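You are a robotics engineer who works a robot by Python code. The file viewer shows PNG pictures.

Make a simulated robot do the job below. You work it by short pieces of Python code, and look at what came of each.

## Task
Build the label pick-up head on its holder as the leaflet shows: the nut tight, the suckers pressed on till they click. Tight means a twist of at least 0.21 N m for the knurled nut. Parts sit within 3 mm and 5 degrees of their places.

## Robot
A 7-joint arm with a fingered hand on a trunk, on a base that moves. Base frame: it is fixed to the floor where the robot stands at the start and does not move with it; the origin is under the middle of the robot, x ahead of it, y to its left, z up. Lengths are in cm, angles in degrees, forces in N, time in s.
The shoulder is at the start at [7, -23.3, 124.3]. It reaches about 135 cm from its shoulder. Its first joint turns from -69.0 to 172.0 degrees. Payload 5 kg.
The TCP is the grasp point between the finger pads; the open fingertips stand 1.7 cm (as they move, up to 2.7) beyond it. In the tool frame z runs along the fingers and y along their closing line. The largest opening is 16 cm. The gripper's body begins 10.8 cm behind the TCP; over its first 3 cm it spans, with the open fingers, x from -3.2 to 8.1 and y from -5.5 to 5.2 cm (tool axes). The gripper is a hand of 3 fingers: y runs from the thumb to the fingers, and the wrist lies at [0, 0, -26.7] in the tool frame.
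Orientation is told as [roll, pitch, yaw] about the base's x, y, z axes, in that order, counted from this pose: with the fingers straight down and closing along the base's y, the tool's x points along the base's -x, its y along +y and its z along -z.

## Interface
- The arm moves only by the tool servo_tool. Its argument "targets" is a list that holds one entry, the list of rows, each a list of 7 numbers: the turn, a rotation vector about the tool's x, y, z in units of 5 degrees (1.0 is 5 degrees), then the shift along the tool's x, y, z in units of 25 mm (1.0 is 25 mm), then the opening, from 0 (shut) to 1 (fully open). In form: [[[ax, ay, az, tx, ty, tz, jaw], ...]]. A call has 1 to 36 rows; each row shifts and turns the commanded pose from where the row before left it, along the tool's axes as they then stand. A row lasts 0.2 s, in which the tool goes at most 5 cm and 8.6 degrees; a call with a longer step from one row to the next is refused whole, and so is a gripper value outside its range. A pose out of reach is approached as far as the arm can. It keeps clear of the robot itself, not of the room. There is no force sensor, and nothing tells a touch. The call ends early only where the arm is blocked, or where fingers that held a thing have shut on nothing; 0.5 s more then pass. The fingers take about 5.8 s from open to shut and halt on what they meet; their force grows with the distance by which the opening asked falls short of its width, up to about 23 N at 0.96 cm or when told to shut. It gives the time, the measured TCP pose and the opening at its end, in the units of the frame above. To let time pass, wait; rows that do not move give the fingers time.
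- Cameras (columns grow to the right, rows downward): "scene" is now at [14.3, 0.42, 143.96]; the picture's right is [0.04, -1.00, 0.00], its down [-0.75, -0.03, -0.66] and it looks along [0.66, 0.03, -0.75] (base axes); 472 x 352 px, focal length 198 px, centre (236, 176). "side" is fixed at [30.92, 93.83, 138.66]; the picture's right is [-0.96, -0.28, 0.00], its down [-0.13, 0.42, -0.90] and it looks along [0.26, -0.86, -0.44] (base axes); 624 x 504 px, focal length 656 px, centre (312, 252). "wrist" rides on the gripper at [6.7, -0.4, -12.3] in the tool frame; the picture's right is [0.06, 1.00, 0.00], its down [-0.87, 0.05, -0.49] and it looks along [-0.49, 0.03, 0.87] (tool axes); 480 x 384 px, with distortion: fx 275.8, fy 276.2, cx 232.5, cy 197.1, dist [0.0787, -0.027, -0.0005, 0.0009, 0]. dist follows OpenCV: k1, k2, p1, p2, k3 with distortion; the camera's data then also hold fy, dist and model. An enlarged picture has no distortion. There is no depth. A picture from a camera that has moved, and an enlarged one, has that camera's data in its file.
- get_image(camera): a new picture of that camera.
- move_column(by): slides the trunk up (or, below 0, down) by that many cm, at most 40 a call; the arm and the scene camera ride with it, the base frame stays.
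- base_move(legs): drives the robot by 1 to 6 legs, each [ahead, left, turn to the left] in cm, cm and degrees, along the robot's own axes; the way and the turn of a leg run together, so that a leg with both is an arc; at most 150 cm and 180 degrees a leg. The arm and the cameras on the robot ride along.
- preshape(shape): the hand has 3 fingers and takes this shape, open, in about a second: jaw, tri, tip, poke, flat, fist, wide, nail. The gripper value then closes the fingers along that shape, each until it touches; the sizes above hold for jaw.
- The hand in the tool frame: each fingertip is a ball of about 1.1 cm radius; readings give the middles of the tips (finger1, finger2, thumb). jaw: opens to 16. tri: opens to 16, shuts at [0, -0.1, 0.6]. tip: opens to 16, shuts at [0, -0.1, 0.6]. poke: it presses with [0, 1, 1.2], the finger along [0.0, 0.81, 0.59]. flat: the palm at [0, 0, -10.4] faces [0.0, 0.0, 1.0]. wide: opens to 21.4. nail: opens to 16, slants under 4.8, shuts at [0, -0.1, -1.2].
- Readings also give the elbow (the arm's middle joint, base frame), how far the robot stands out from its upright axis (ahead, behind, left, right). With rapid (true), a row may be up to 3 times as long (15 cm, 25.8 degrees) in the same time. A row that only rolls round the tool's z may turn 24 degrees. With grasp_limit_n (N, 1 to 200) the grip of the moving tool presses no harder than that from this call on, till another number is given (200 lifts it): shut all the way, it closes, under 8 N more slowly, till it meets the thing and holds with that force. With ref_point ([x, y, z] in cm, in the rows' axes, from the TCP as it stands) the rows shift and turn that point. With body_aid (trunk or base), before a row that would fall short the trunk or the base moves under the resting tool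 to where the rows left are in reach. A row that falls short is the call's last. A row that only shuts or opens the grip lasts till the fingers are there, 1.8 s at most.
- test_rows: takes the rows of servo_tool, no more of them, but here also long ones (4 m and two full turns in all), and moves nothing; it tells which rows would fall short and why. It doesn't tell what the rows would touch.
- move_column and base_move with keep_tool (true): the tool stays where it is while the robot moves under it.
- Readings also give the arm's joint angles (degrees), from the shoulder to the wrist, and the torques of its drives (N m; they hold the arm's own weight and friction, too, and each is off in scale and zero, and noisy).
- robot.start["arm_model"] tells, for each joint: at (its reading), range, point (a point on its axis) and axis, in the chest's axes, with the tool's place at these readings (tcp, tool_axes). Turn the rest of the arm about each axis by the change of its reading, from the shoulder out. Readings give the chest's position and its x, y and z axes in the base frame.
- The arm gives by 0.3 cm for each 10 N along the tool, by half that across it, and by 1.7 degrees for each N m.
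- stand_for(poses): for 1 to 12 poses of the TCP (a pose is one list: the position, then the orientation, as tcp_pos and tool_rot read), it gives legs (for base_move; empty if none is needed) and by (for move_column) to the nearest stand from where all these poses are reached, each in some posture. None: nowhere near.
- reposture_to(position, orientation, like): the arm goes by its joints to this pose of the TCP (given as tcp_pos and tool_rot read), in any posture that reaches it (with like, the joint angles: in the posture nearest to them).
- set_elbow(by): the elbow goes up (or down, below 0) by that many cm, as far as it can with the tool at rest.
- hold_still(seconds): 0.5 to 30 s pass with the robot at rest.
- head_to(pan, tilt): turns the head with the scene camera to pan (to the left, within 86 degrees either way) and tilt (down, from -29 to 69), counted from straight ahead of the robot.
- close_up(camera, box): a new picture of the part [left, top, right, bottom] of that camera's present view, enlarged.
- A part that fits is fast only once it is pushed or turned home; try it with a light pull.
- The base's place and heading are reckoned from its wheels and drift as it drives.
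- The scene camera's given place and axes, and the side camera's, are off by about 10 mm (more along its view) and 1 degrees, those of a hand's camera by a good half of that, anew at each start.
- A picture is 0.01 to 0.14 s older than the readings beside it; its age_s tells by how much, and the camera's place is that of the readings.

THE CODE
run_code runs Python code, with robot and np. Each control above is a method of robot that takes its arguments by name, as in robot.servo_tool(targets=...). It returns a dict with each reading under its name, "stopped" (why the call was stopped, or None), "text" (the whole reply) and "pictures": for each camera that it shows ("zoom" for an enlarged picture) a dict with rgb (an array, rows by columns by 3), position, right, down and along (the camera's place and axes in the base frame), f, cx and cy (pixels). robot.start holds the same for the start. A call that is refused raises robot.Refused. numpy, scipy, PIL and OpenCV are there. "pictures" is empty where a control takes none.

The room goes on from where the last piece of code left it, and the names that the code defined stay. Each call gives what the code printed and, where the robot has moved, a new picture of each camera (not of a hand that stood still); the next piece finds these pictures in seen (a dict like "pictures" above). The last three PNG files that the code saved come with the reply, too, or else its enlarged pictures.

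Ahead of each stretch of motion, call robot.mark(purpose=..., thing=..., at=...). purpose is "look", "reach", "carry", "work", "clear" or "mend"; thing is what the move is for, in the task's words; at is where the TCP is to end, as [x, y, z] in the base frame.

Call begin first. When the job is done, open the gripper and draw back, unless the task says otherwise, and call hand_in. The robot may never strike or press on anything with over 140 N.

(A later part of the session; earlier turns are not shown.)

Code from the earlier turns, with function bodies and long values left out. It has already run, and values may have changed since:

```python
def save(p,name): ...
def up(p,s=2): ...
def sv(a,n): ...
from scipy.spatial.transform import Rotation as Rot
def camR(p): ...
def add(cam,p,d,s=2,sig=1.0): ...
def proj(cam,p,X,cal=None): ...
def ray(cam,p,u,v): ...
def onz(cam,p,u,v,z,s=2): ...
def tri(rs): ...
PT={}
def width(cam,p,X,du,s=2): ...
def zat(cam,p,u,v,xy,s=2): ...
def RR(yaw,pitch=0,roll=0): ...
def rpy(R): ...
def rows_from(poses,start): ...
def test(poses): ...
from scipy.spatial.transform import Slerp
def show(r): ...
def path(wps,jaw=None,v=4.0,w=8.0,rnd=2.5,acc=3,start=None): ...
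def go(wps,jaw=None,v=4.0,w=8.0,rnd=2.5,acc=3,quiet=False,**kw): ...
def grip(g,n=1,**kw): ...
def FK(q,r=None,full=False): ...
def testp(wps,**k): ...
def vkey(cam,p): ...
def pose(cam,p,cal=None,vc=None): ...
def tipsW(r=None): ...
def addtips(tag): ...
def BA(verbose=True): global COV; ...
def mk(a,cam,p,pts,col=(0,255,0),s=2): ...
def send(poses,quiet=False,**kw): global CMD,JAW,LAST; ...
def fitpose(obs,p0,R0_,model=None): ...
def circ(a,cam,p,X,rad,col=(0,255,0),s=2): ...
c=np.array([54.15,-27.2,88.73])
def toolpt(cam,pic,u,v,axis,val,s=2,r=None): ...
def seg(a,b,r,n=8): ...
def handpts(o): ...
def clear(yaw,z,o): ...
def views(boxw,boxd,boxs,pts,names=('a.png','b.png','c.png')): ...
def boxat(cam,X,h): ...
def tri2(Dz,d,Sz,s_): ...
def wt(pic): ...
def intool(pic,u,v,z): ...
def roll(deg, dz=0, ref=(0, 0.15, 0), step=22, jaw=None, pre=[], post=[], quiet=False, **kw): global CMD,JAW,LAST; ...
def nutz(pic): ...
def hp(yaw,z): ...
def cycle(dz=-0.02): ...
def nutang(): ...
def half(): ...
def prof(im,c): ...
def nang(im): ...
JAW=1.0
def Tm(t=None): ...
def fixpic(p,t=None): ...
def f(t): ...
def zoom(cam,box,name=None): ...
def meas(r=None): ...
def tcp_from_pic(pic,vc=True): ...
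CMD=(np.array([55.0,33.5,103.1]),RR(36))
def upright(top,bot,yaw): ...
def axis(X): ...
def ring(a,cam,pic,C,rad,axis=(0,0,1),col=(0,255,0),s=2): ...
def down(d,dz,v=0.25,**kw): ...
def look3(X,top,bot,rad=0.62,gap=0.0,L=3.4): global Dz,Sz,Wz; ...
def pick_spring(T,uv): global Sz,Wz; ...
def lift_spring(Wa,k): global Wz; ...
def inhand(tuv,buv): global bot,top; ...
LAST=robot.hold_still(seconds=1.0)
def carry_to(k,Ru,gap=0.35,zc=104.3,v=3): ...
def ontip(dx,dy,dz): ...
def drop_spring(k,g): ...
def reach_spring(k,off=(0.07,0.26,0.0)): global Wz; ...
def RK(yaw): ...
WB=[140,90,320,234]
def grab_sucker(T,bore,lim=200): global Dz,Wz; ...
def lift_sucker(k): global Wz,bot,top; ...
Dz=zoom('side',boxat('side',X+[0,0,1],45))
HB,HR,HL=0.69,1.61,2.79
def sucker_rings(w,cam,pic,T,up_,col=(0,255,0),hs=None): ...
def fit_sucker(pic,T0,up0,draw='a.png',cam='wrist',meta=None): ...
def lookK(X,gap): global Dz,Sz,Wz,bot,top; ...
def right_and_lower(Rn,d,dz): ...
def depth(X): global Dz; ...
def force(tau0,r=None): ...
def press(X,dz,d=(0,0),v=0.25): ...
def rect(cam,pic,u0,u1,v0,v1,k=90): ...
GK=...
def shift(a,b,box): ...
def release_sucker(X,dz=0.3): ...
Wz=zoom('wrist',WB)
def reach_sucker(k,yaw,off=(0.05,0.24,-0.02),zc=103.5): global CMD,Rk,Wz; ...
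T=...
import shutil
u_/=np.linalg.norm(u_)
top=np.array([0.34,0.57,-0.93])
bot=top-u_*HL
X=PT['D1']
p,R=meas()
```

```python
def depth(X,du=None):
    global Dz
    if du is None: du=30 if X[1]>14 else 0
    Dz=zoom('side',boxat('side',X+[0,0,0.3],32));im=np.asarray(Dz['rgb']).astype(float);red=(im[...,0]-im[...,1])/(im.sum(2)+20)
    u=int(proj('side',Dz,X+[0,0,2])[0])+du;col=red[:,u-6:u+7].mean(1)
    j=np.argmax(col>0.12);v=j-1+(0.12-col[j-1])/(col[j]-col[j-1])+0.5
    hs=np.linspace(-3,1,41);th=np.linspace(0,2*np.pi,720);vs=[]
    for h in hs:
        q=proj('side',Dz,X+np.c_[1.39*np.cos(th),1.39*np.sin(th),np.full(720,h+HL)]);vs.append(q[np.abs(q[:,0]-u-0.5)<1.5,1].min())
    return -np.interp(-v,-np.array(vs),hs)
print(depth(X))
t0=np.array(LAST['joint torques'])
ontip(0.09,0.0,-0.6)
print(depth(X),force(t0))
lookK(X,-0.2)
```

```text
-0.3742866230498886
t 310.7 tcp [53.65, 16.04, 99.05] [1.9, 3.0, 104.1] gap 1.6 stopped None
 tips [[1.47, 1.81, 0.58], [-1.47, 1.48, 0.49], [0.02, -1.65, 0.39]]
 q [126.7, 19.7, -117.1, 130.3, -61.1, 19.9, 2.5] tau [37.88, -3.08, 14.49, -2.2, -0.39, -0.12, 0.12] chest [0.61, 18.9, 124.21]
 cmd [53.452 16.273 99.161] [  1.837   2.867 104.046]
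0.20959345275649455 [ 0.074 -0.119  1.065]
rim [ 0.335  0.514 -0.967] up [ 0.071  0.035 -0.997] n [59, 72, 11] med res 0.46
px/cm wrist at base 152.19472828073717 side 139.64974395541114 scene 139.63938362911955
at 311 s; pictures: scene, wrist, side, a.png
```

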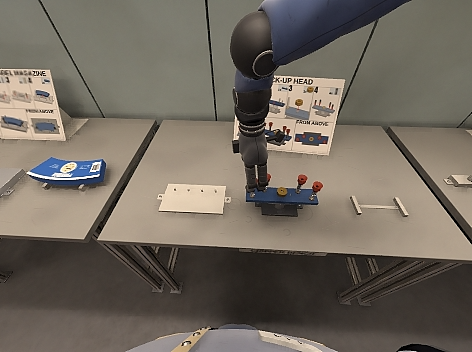

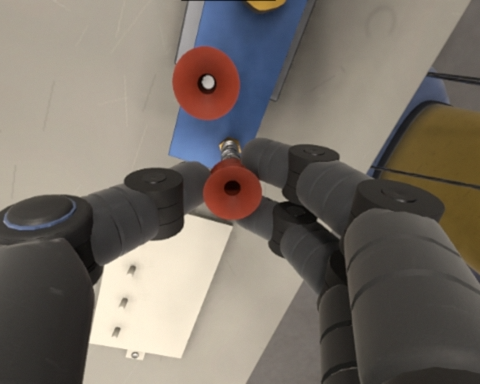

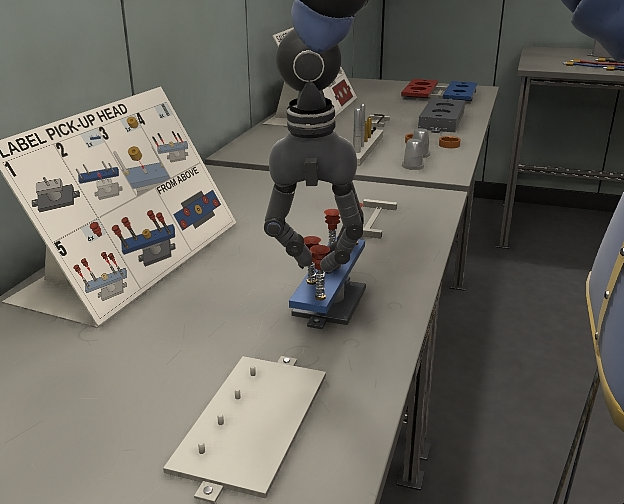

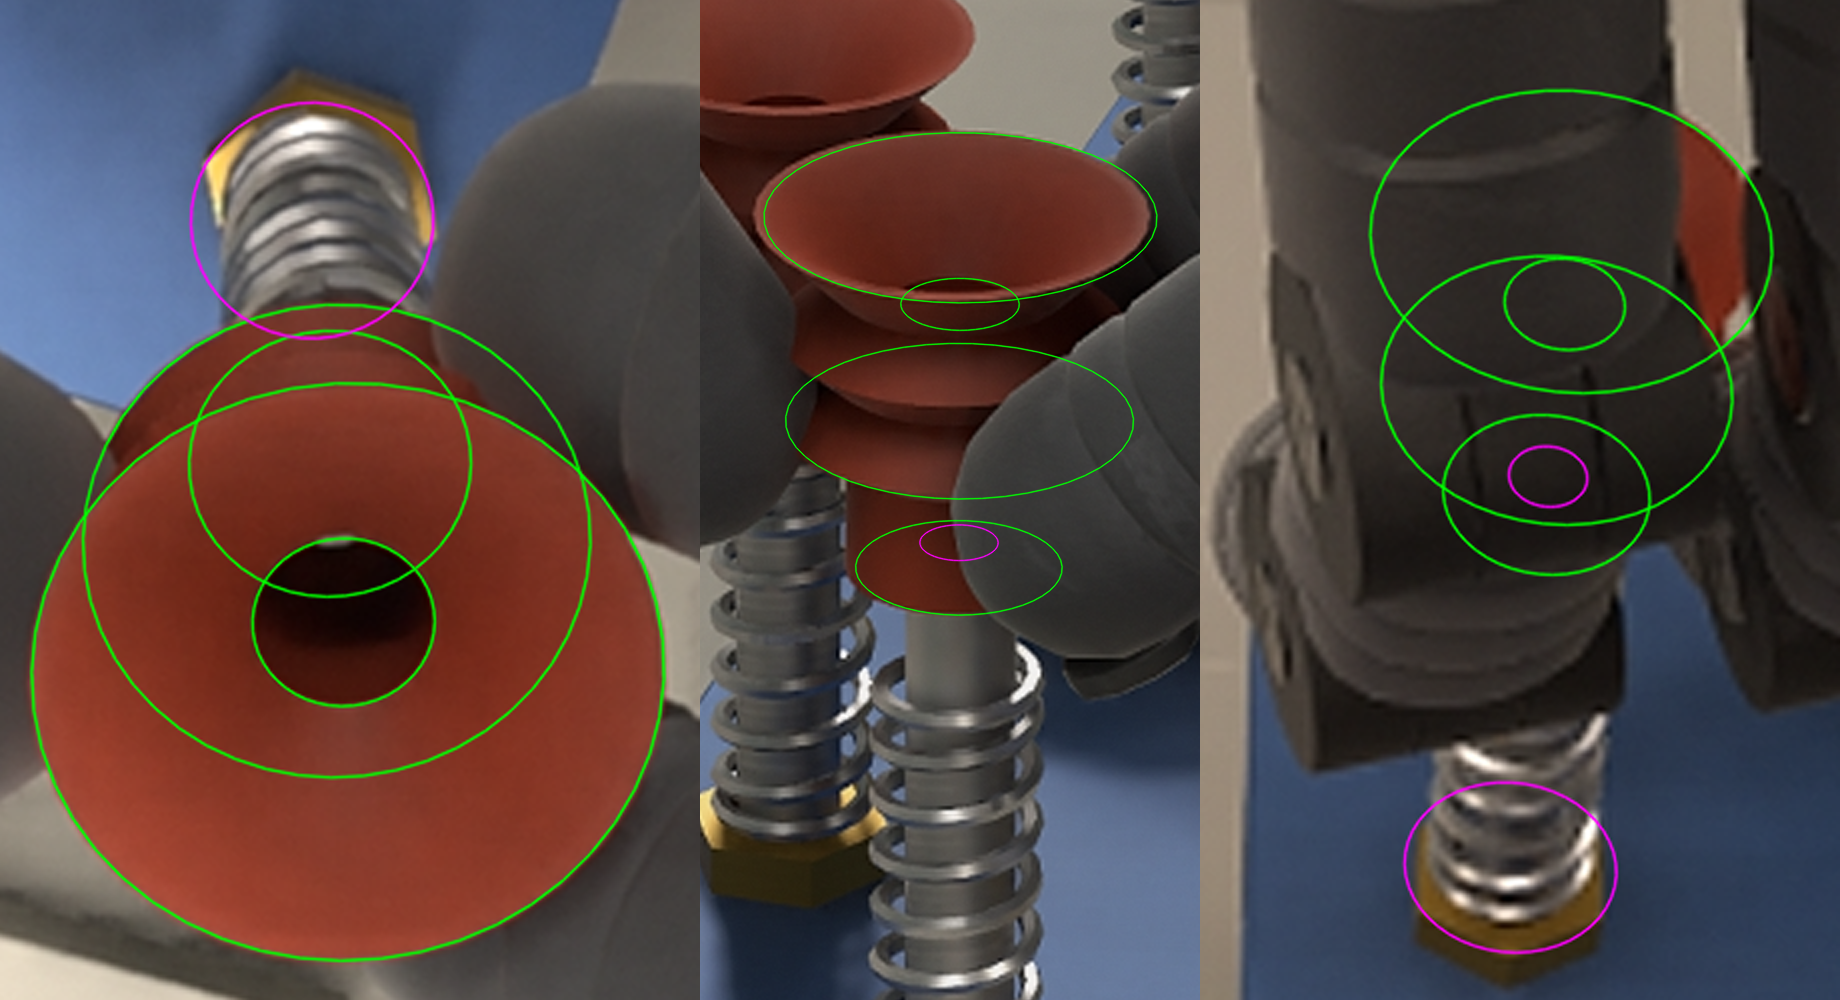

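```python
TAU0=(t0+np.array(LAST['joint torques']))/2
robot.mark(purpose='work',thing='sucker',at=list(CMD[0]+[0,0,-0.9]))
p,R=CMD
go([(p+[-0.01,-0.05,-0.2],R),(p+[-0.01,-0.05,-1.15],R)],v=0.2,acc=1,rnd=0.05)
print(depth(X),force(TAU0))
lookK(X,-0.9)
```

```text
t 312.3 tcp [53.62, 15.99, 98.27] [2.1, 3.1, 104.1] gap 1.64 stopped None
 tips [[1.44, 1.77, 0.51], [-1.47, 1.48, 0.49], [-0.04, -1.72, 0.31]]
 q [125.8, 19.4, -117.4, 130.2, -61.1, 19.1, 2.4] tau [34.12, -4.9, 12.58, -4.02, 0.75, -1.51, 0.18] chest [0.5, 18.64, 124.2]
 cmd [53.442 16.223 98.011] [  1.837   2.867 104.046]
0.9116917908004594 [-4.082 -4.119 11.309]
rim [ 0.312  0.516 -0.991] up [ 0.063  0.021 -0.998] n [59, 72, 11] med res 0.26
px/cm wrist at base 157.37325543294378 side 139.64974395541114 scene 139.4520566223239
at 312 s; pictures: scene, wrist, side, a.png
```

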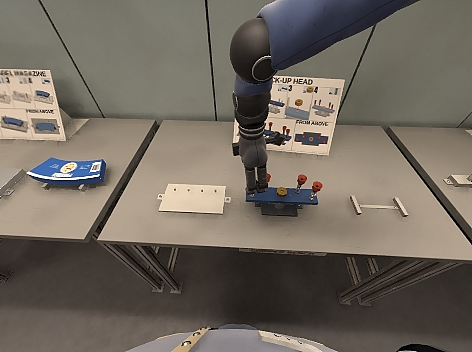

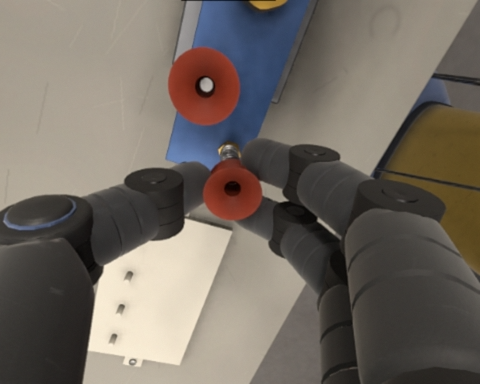

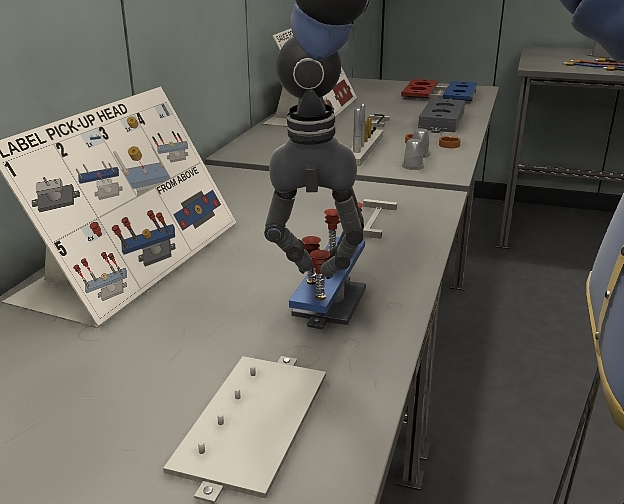

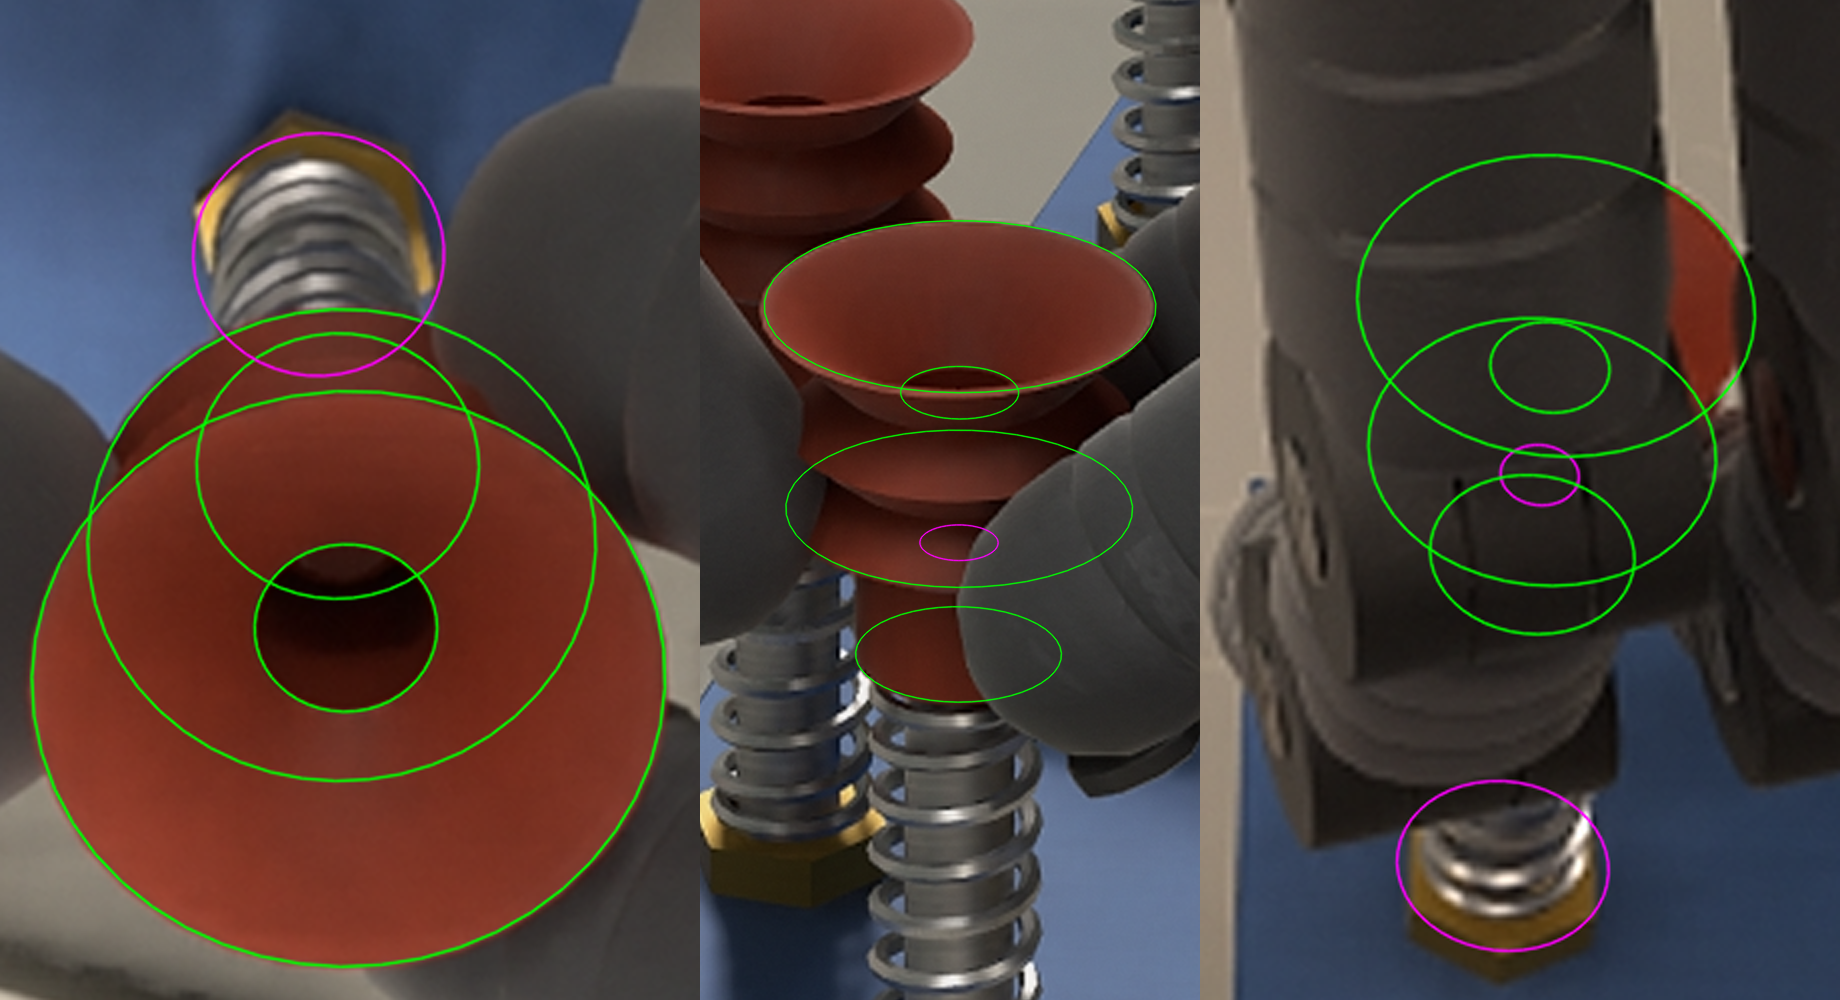

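```python
dp,F=press(X,0.48,d=(-0.03,-0.03),v=0.2)
dp,F=press(X,-0.9,v=0.25)
Wz=zoom('wrist',WB);top,bot=fit_sucker(Wz,top,(top-bot)/HL,draw=None)
print(LAST['joint torques'],TAU0,LAST['fingertips'])
```

```text
cmd z 97.53 tcp [53.56, 16.01, 98.18] gap 1.65 depth 0.912 F [-1.7  0.8 20. ]
cmd z 98.43 tcp [53.6, 15.91, 98.18] gap 1.49 depth 0.91 F [ 1.7  3.6 -1.1]
rim [ 0.32   0.531 -0.932] up [ 0.073  0.034 -0.997] n [59, 72, 11] med res 0.27
[37.85, -2.58, 13.71, -1.34, -1.55, 0.7, 0.16] [38.135 -3.01  14.545 -2.455 -0.415 -0.085  0.155] [[1.53, 1.93, 0.64], [-1.55, 1.62, 0.5], [0.02, -1.74, 0.44]]
at 315 s; pictures: scene, wrist, side, 626_zoom.png, 629_zoom.png, 630_zoom.png
```

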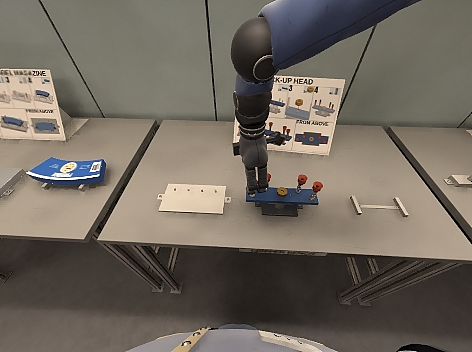

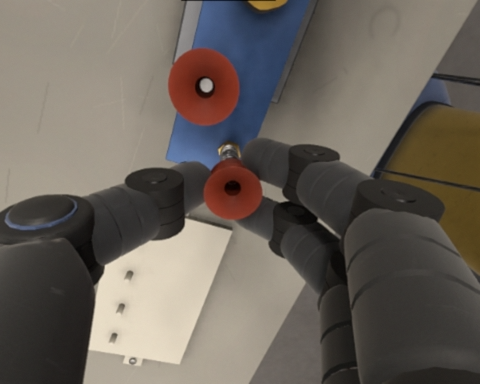

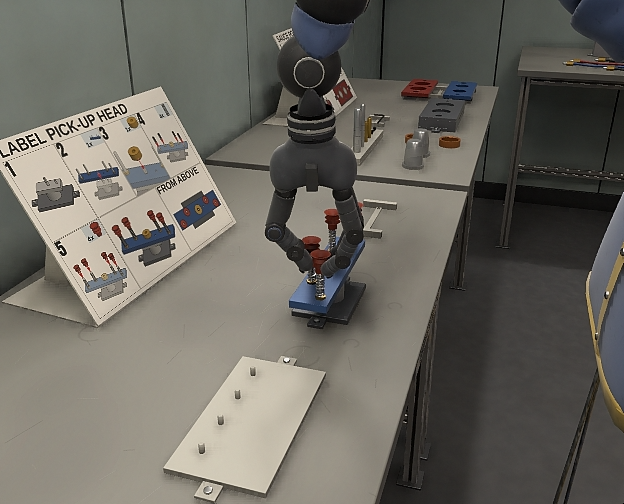

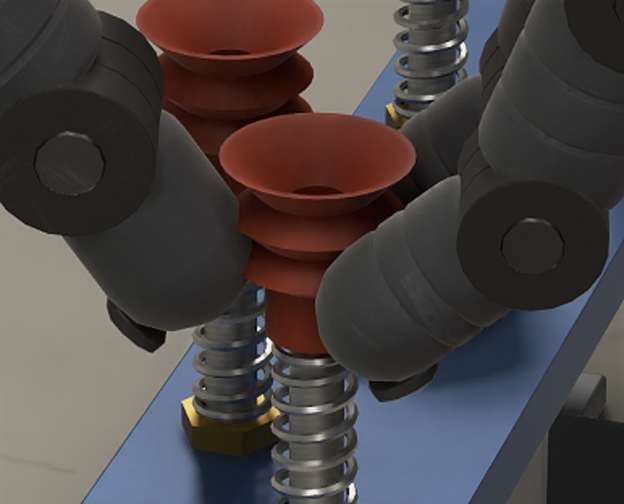

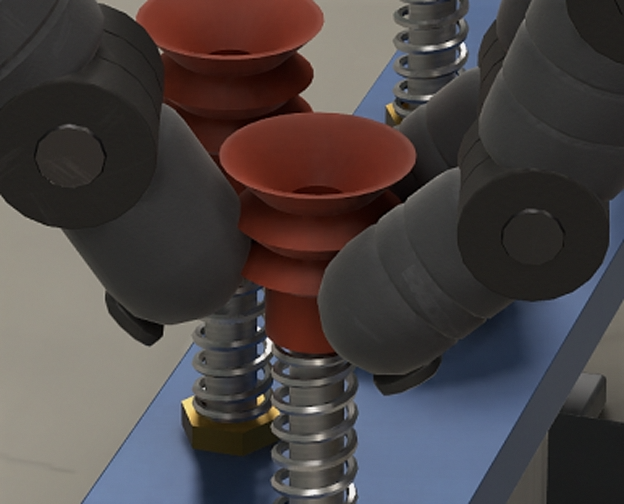

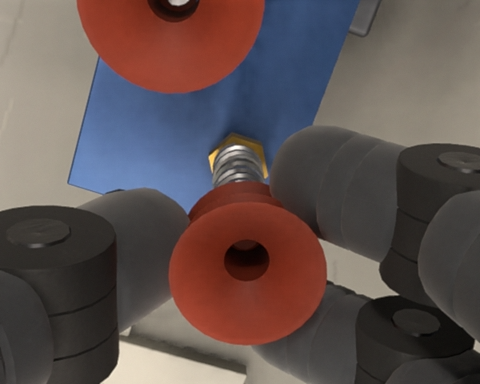

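```python
D0=Dz;W0=Wz
dp,F=press(X,-0.11,v=0.1)
Wz=zoom('wrist',WB);top,bot=fit_sucker(Wz,top,(top-bot)/HL,draw=None)
print(LAST['joint torques'],TAU0)
print('hand shift px',shift(D0,Dz,(480,0,620,120)),'sucker in wrist',shift(W0,Wz,(170,200,330,345)))
```

```text
cmd z 98.54 tcp [53.6, 15.91, 98.21] gap 1.51 depth 0.91 F [ 1.1  2.6 -6.7]
rim [ 0.321  0.529 -0.913] up [ 0.073  0.032 -0.997] n [59, 72, 11] med res 0.26
[40.67, -1.97, 15.73, -2.53, -1.36, 0.5, 0.13] [38.135 -3.01  14.545 -2.455 -0.415 -0.085  0.155]
hand shift px [-0.16 -0.6 ] sucker in wrist [-0.12 -0.38]
at 315 s; pictures: scene, wrist, side, 634_zoom.png, 635_zoom.png
```

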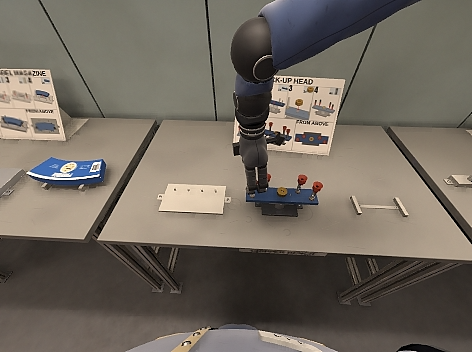

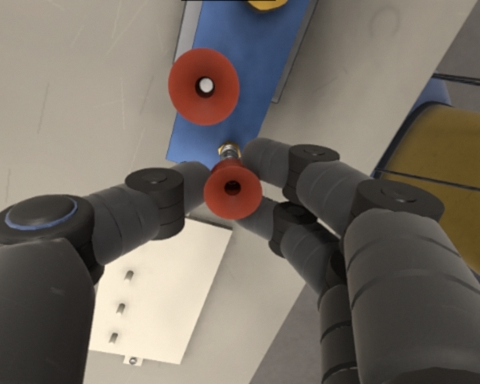

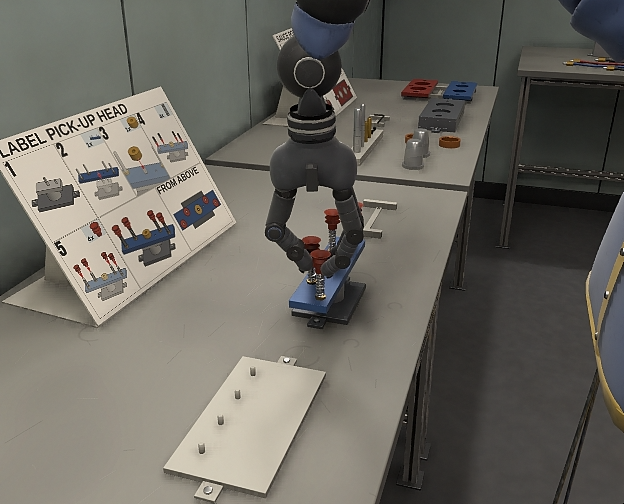

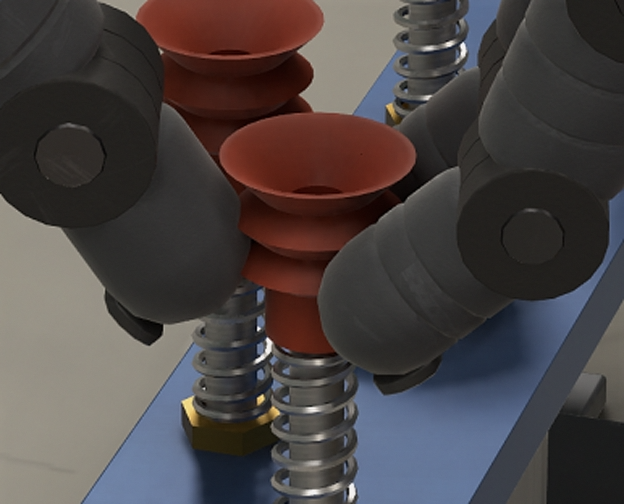

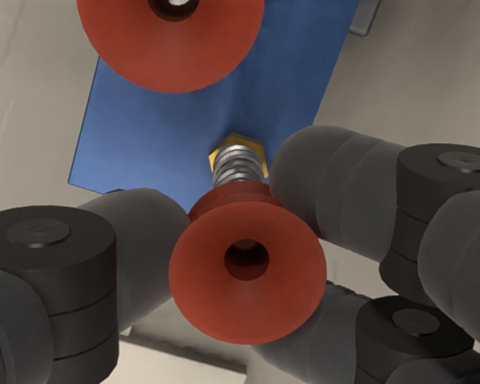

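```python
E=np.array([50.5,19,114.])
robot.mark(purpose='clear',thing='sucker',at=list(E))
p,R=CMD
send([(p+[0,0,-0.17],R,0.0),(p+[0,0,-0.28],R,0.0),(p+[0,0,-0.28],R,0.25)])
print('depth',depth(X))
assert LAST['finger_gap']>3.6 and not LAST['stopped']
p0,R=CMD;sh=R@np.array([0.1,0.3,0]);sh[2]=0
pre=[(p0+sh*0.6+[0,0,0.1],R,JAW),(p0+sh+[0,0,0.6],R,JAW)]
a=path([(np.r_[pre[-1][0][:2],106],R),(E,R)],v=2.5,rnd=3,start=(pre[-1][0],R))
a=[(q,Rq,0.25 if q[2]<102 else 0.45) for q,Rq,_ in a]
send(pre+a)
for k in ['A1','B1','C1','D1']: print(k,depth(PT[k]))
c=PT['s']+[0,0,1]
z1=zoom('side',boxat('side',c,75));z2=zoom('scene',boxat('scene',c,45));z3=robot.close_up(camera='scene',box=[228,66,348,156])['pictures']['zoom']
sv(up(z1),'a.png');sv(up(z2),'b.png');sv(up(z3),'c.png')
```

```text
t 317.1 tcp [53.45, 15.93, 98.1] [1.9, 3.0, 104.1] gap 3.91 stopped None
 tips [[1.57, 2.94, 0.58], [-1.47, 3.04, 0.57], [-0.05, -3.21, 0.54]]
 q [125.7, 19.6, -117.1, 130.4, -61.3, 18.9, 2.6] tau [37.81, -2.56, 14.74, -2.33, -0.46, -0.01, 0.14] chest [0.49, 18.81, 124.18]
 cmd [53.412 16.193 98.261] [  1.837   2.867 104.046]
depth 0.9082966947891509
t 319.8 tcp [50.84, 18.73, 113.97] [1.9, 3.0, 104.1] gap 7.16 stopped None
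 tips [[1.52, 4.65, 0.61], [-1.44, 4.56, 0.61], [0.03, -4.76, 0.53]]
 q [137.9, 20.5, -108.2, 128.4, -64.5, 36.7, 3.7] tau [32.03, -3.18, 13.22, -6.96, -0.56, 0.01, 0.09] chest [0.45, 18.69, 124.04]
 cmd [ 50.5  19.  114. ] [  1.837   2.867 104.046]
A1 0.888713391203177
B1 0.8858944101104178
C1 0.9126652555405579
D1 0.9030506753644407
Traceback (most recent call last):
  File "code115", line 13, in <module>
    c=PT['s']+[0,0,1]
      ~~^^^^^
KeyError: 's'
at 320 s; pictures: scene, wrist, side, 644_zoom.png, 646_zoom.png, 648_zoom.png
```

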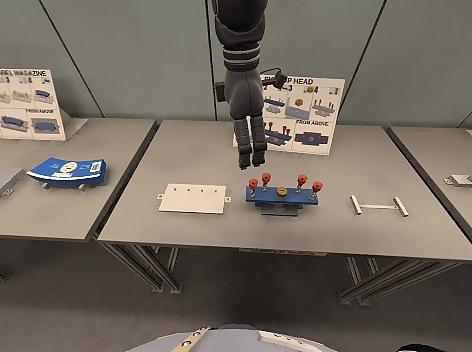

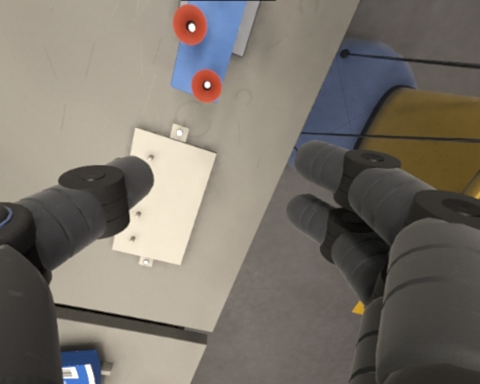

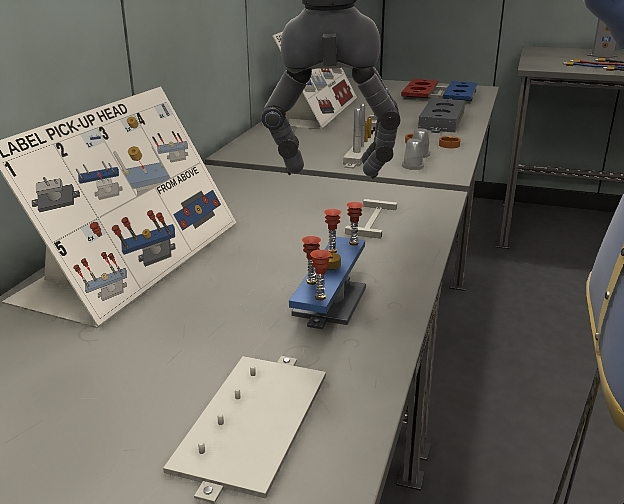

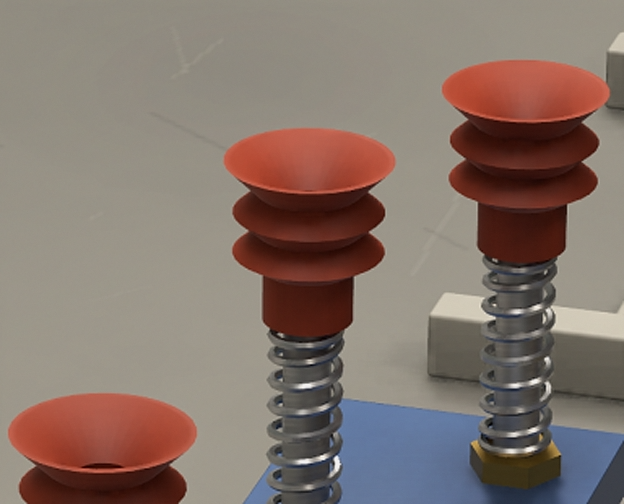

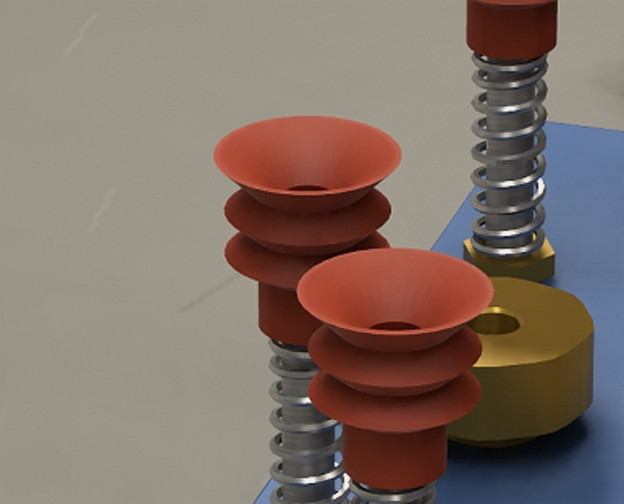

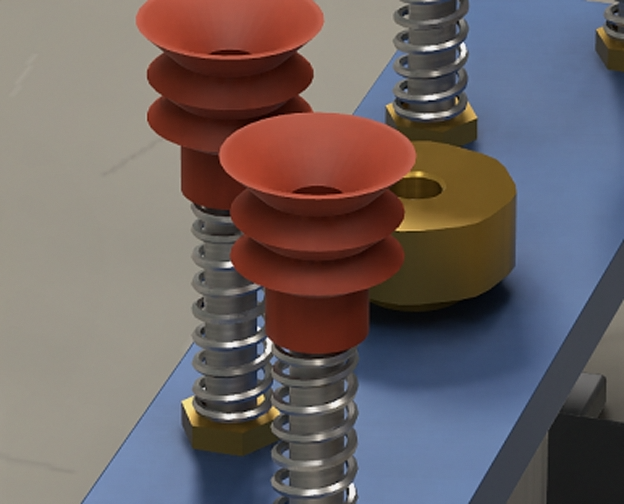

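```python
c=np.array([54.02,6.6,94.0])
z1=zoom('side',boxat('side',c,75));z2=zoom('scene',boxat('scene',c,36));z3=robot.close_up(camera='side',box=[10,100,240,310])['pictures']['zoom']
sv(up(z1),'a.png');sv(up(z2),'b.png');sv(up(z3),'c.png')
```

```text
at 320 s; pictures: a.png, b.png, c.png
```

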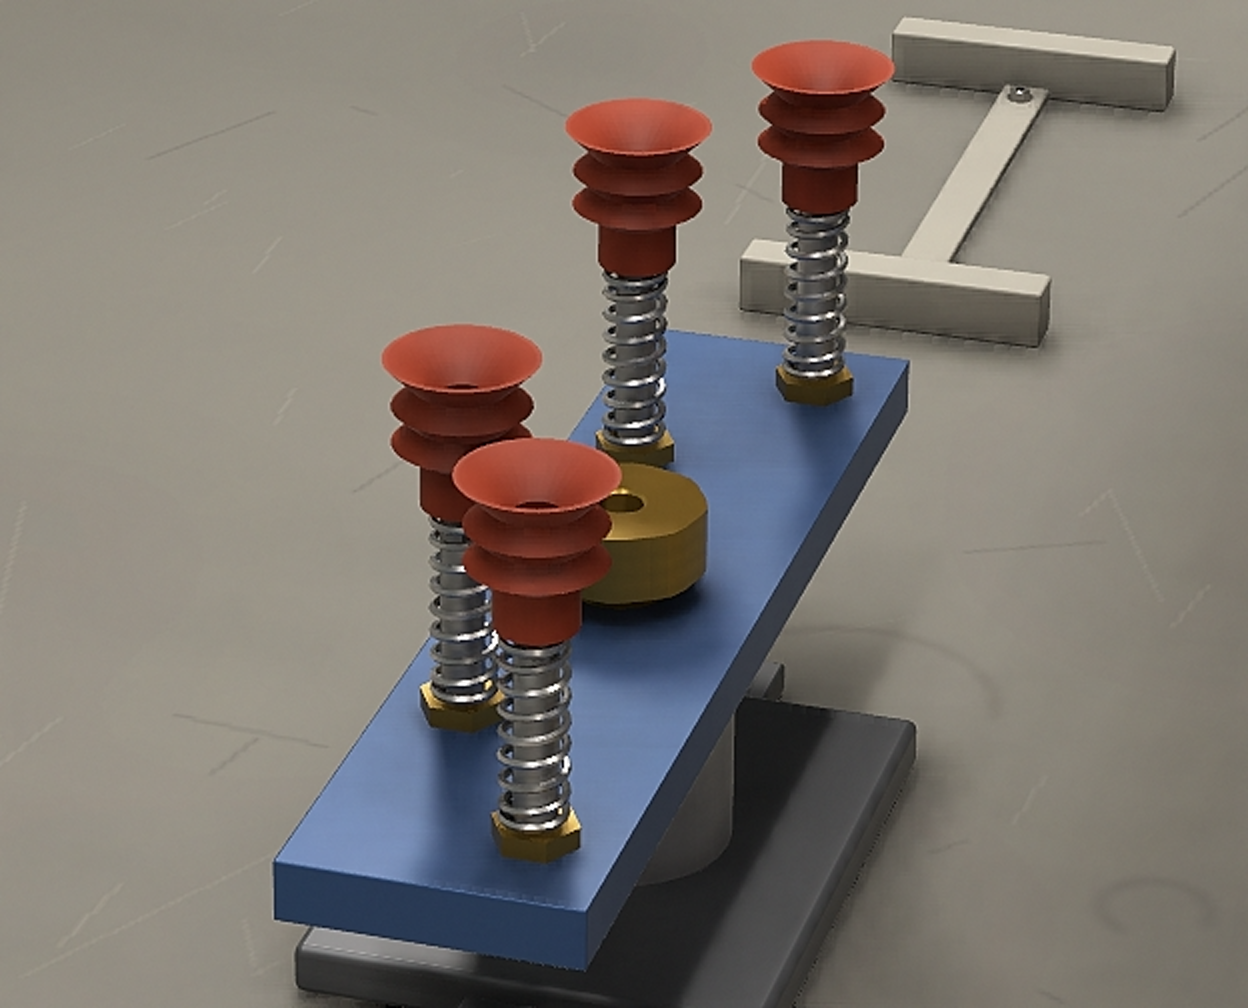

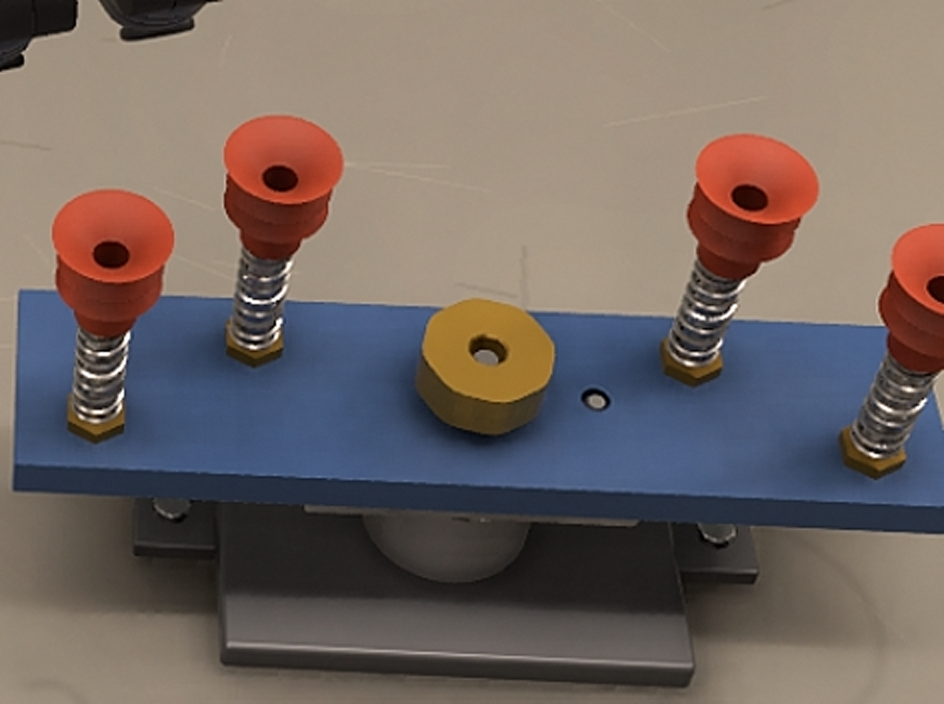

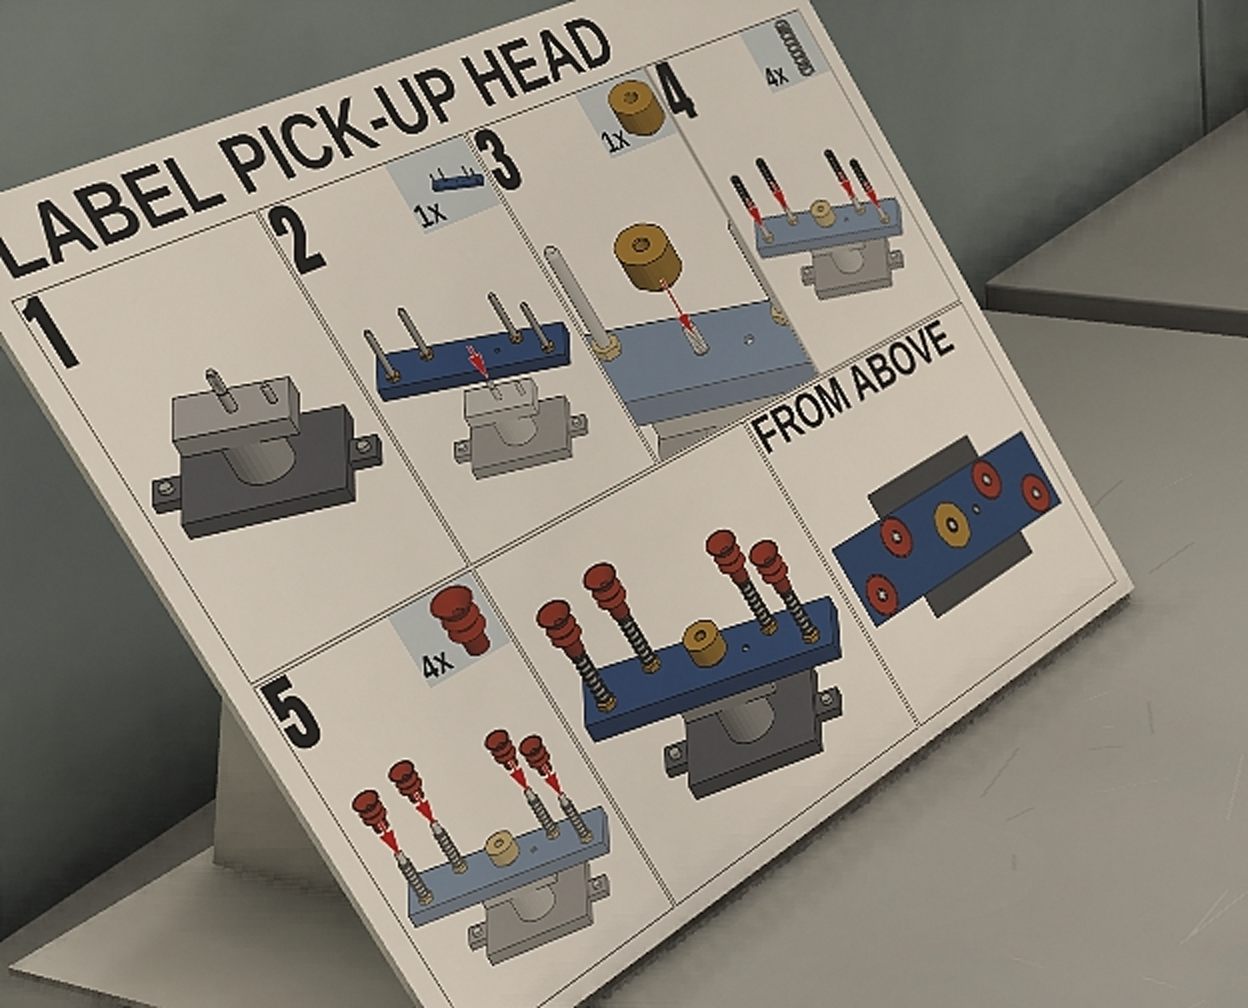

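Request:
hand_in()

```text
Handed in.
```

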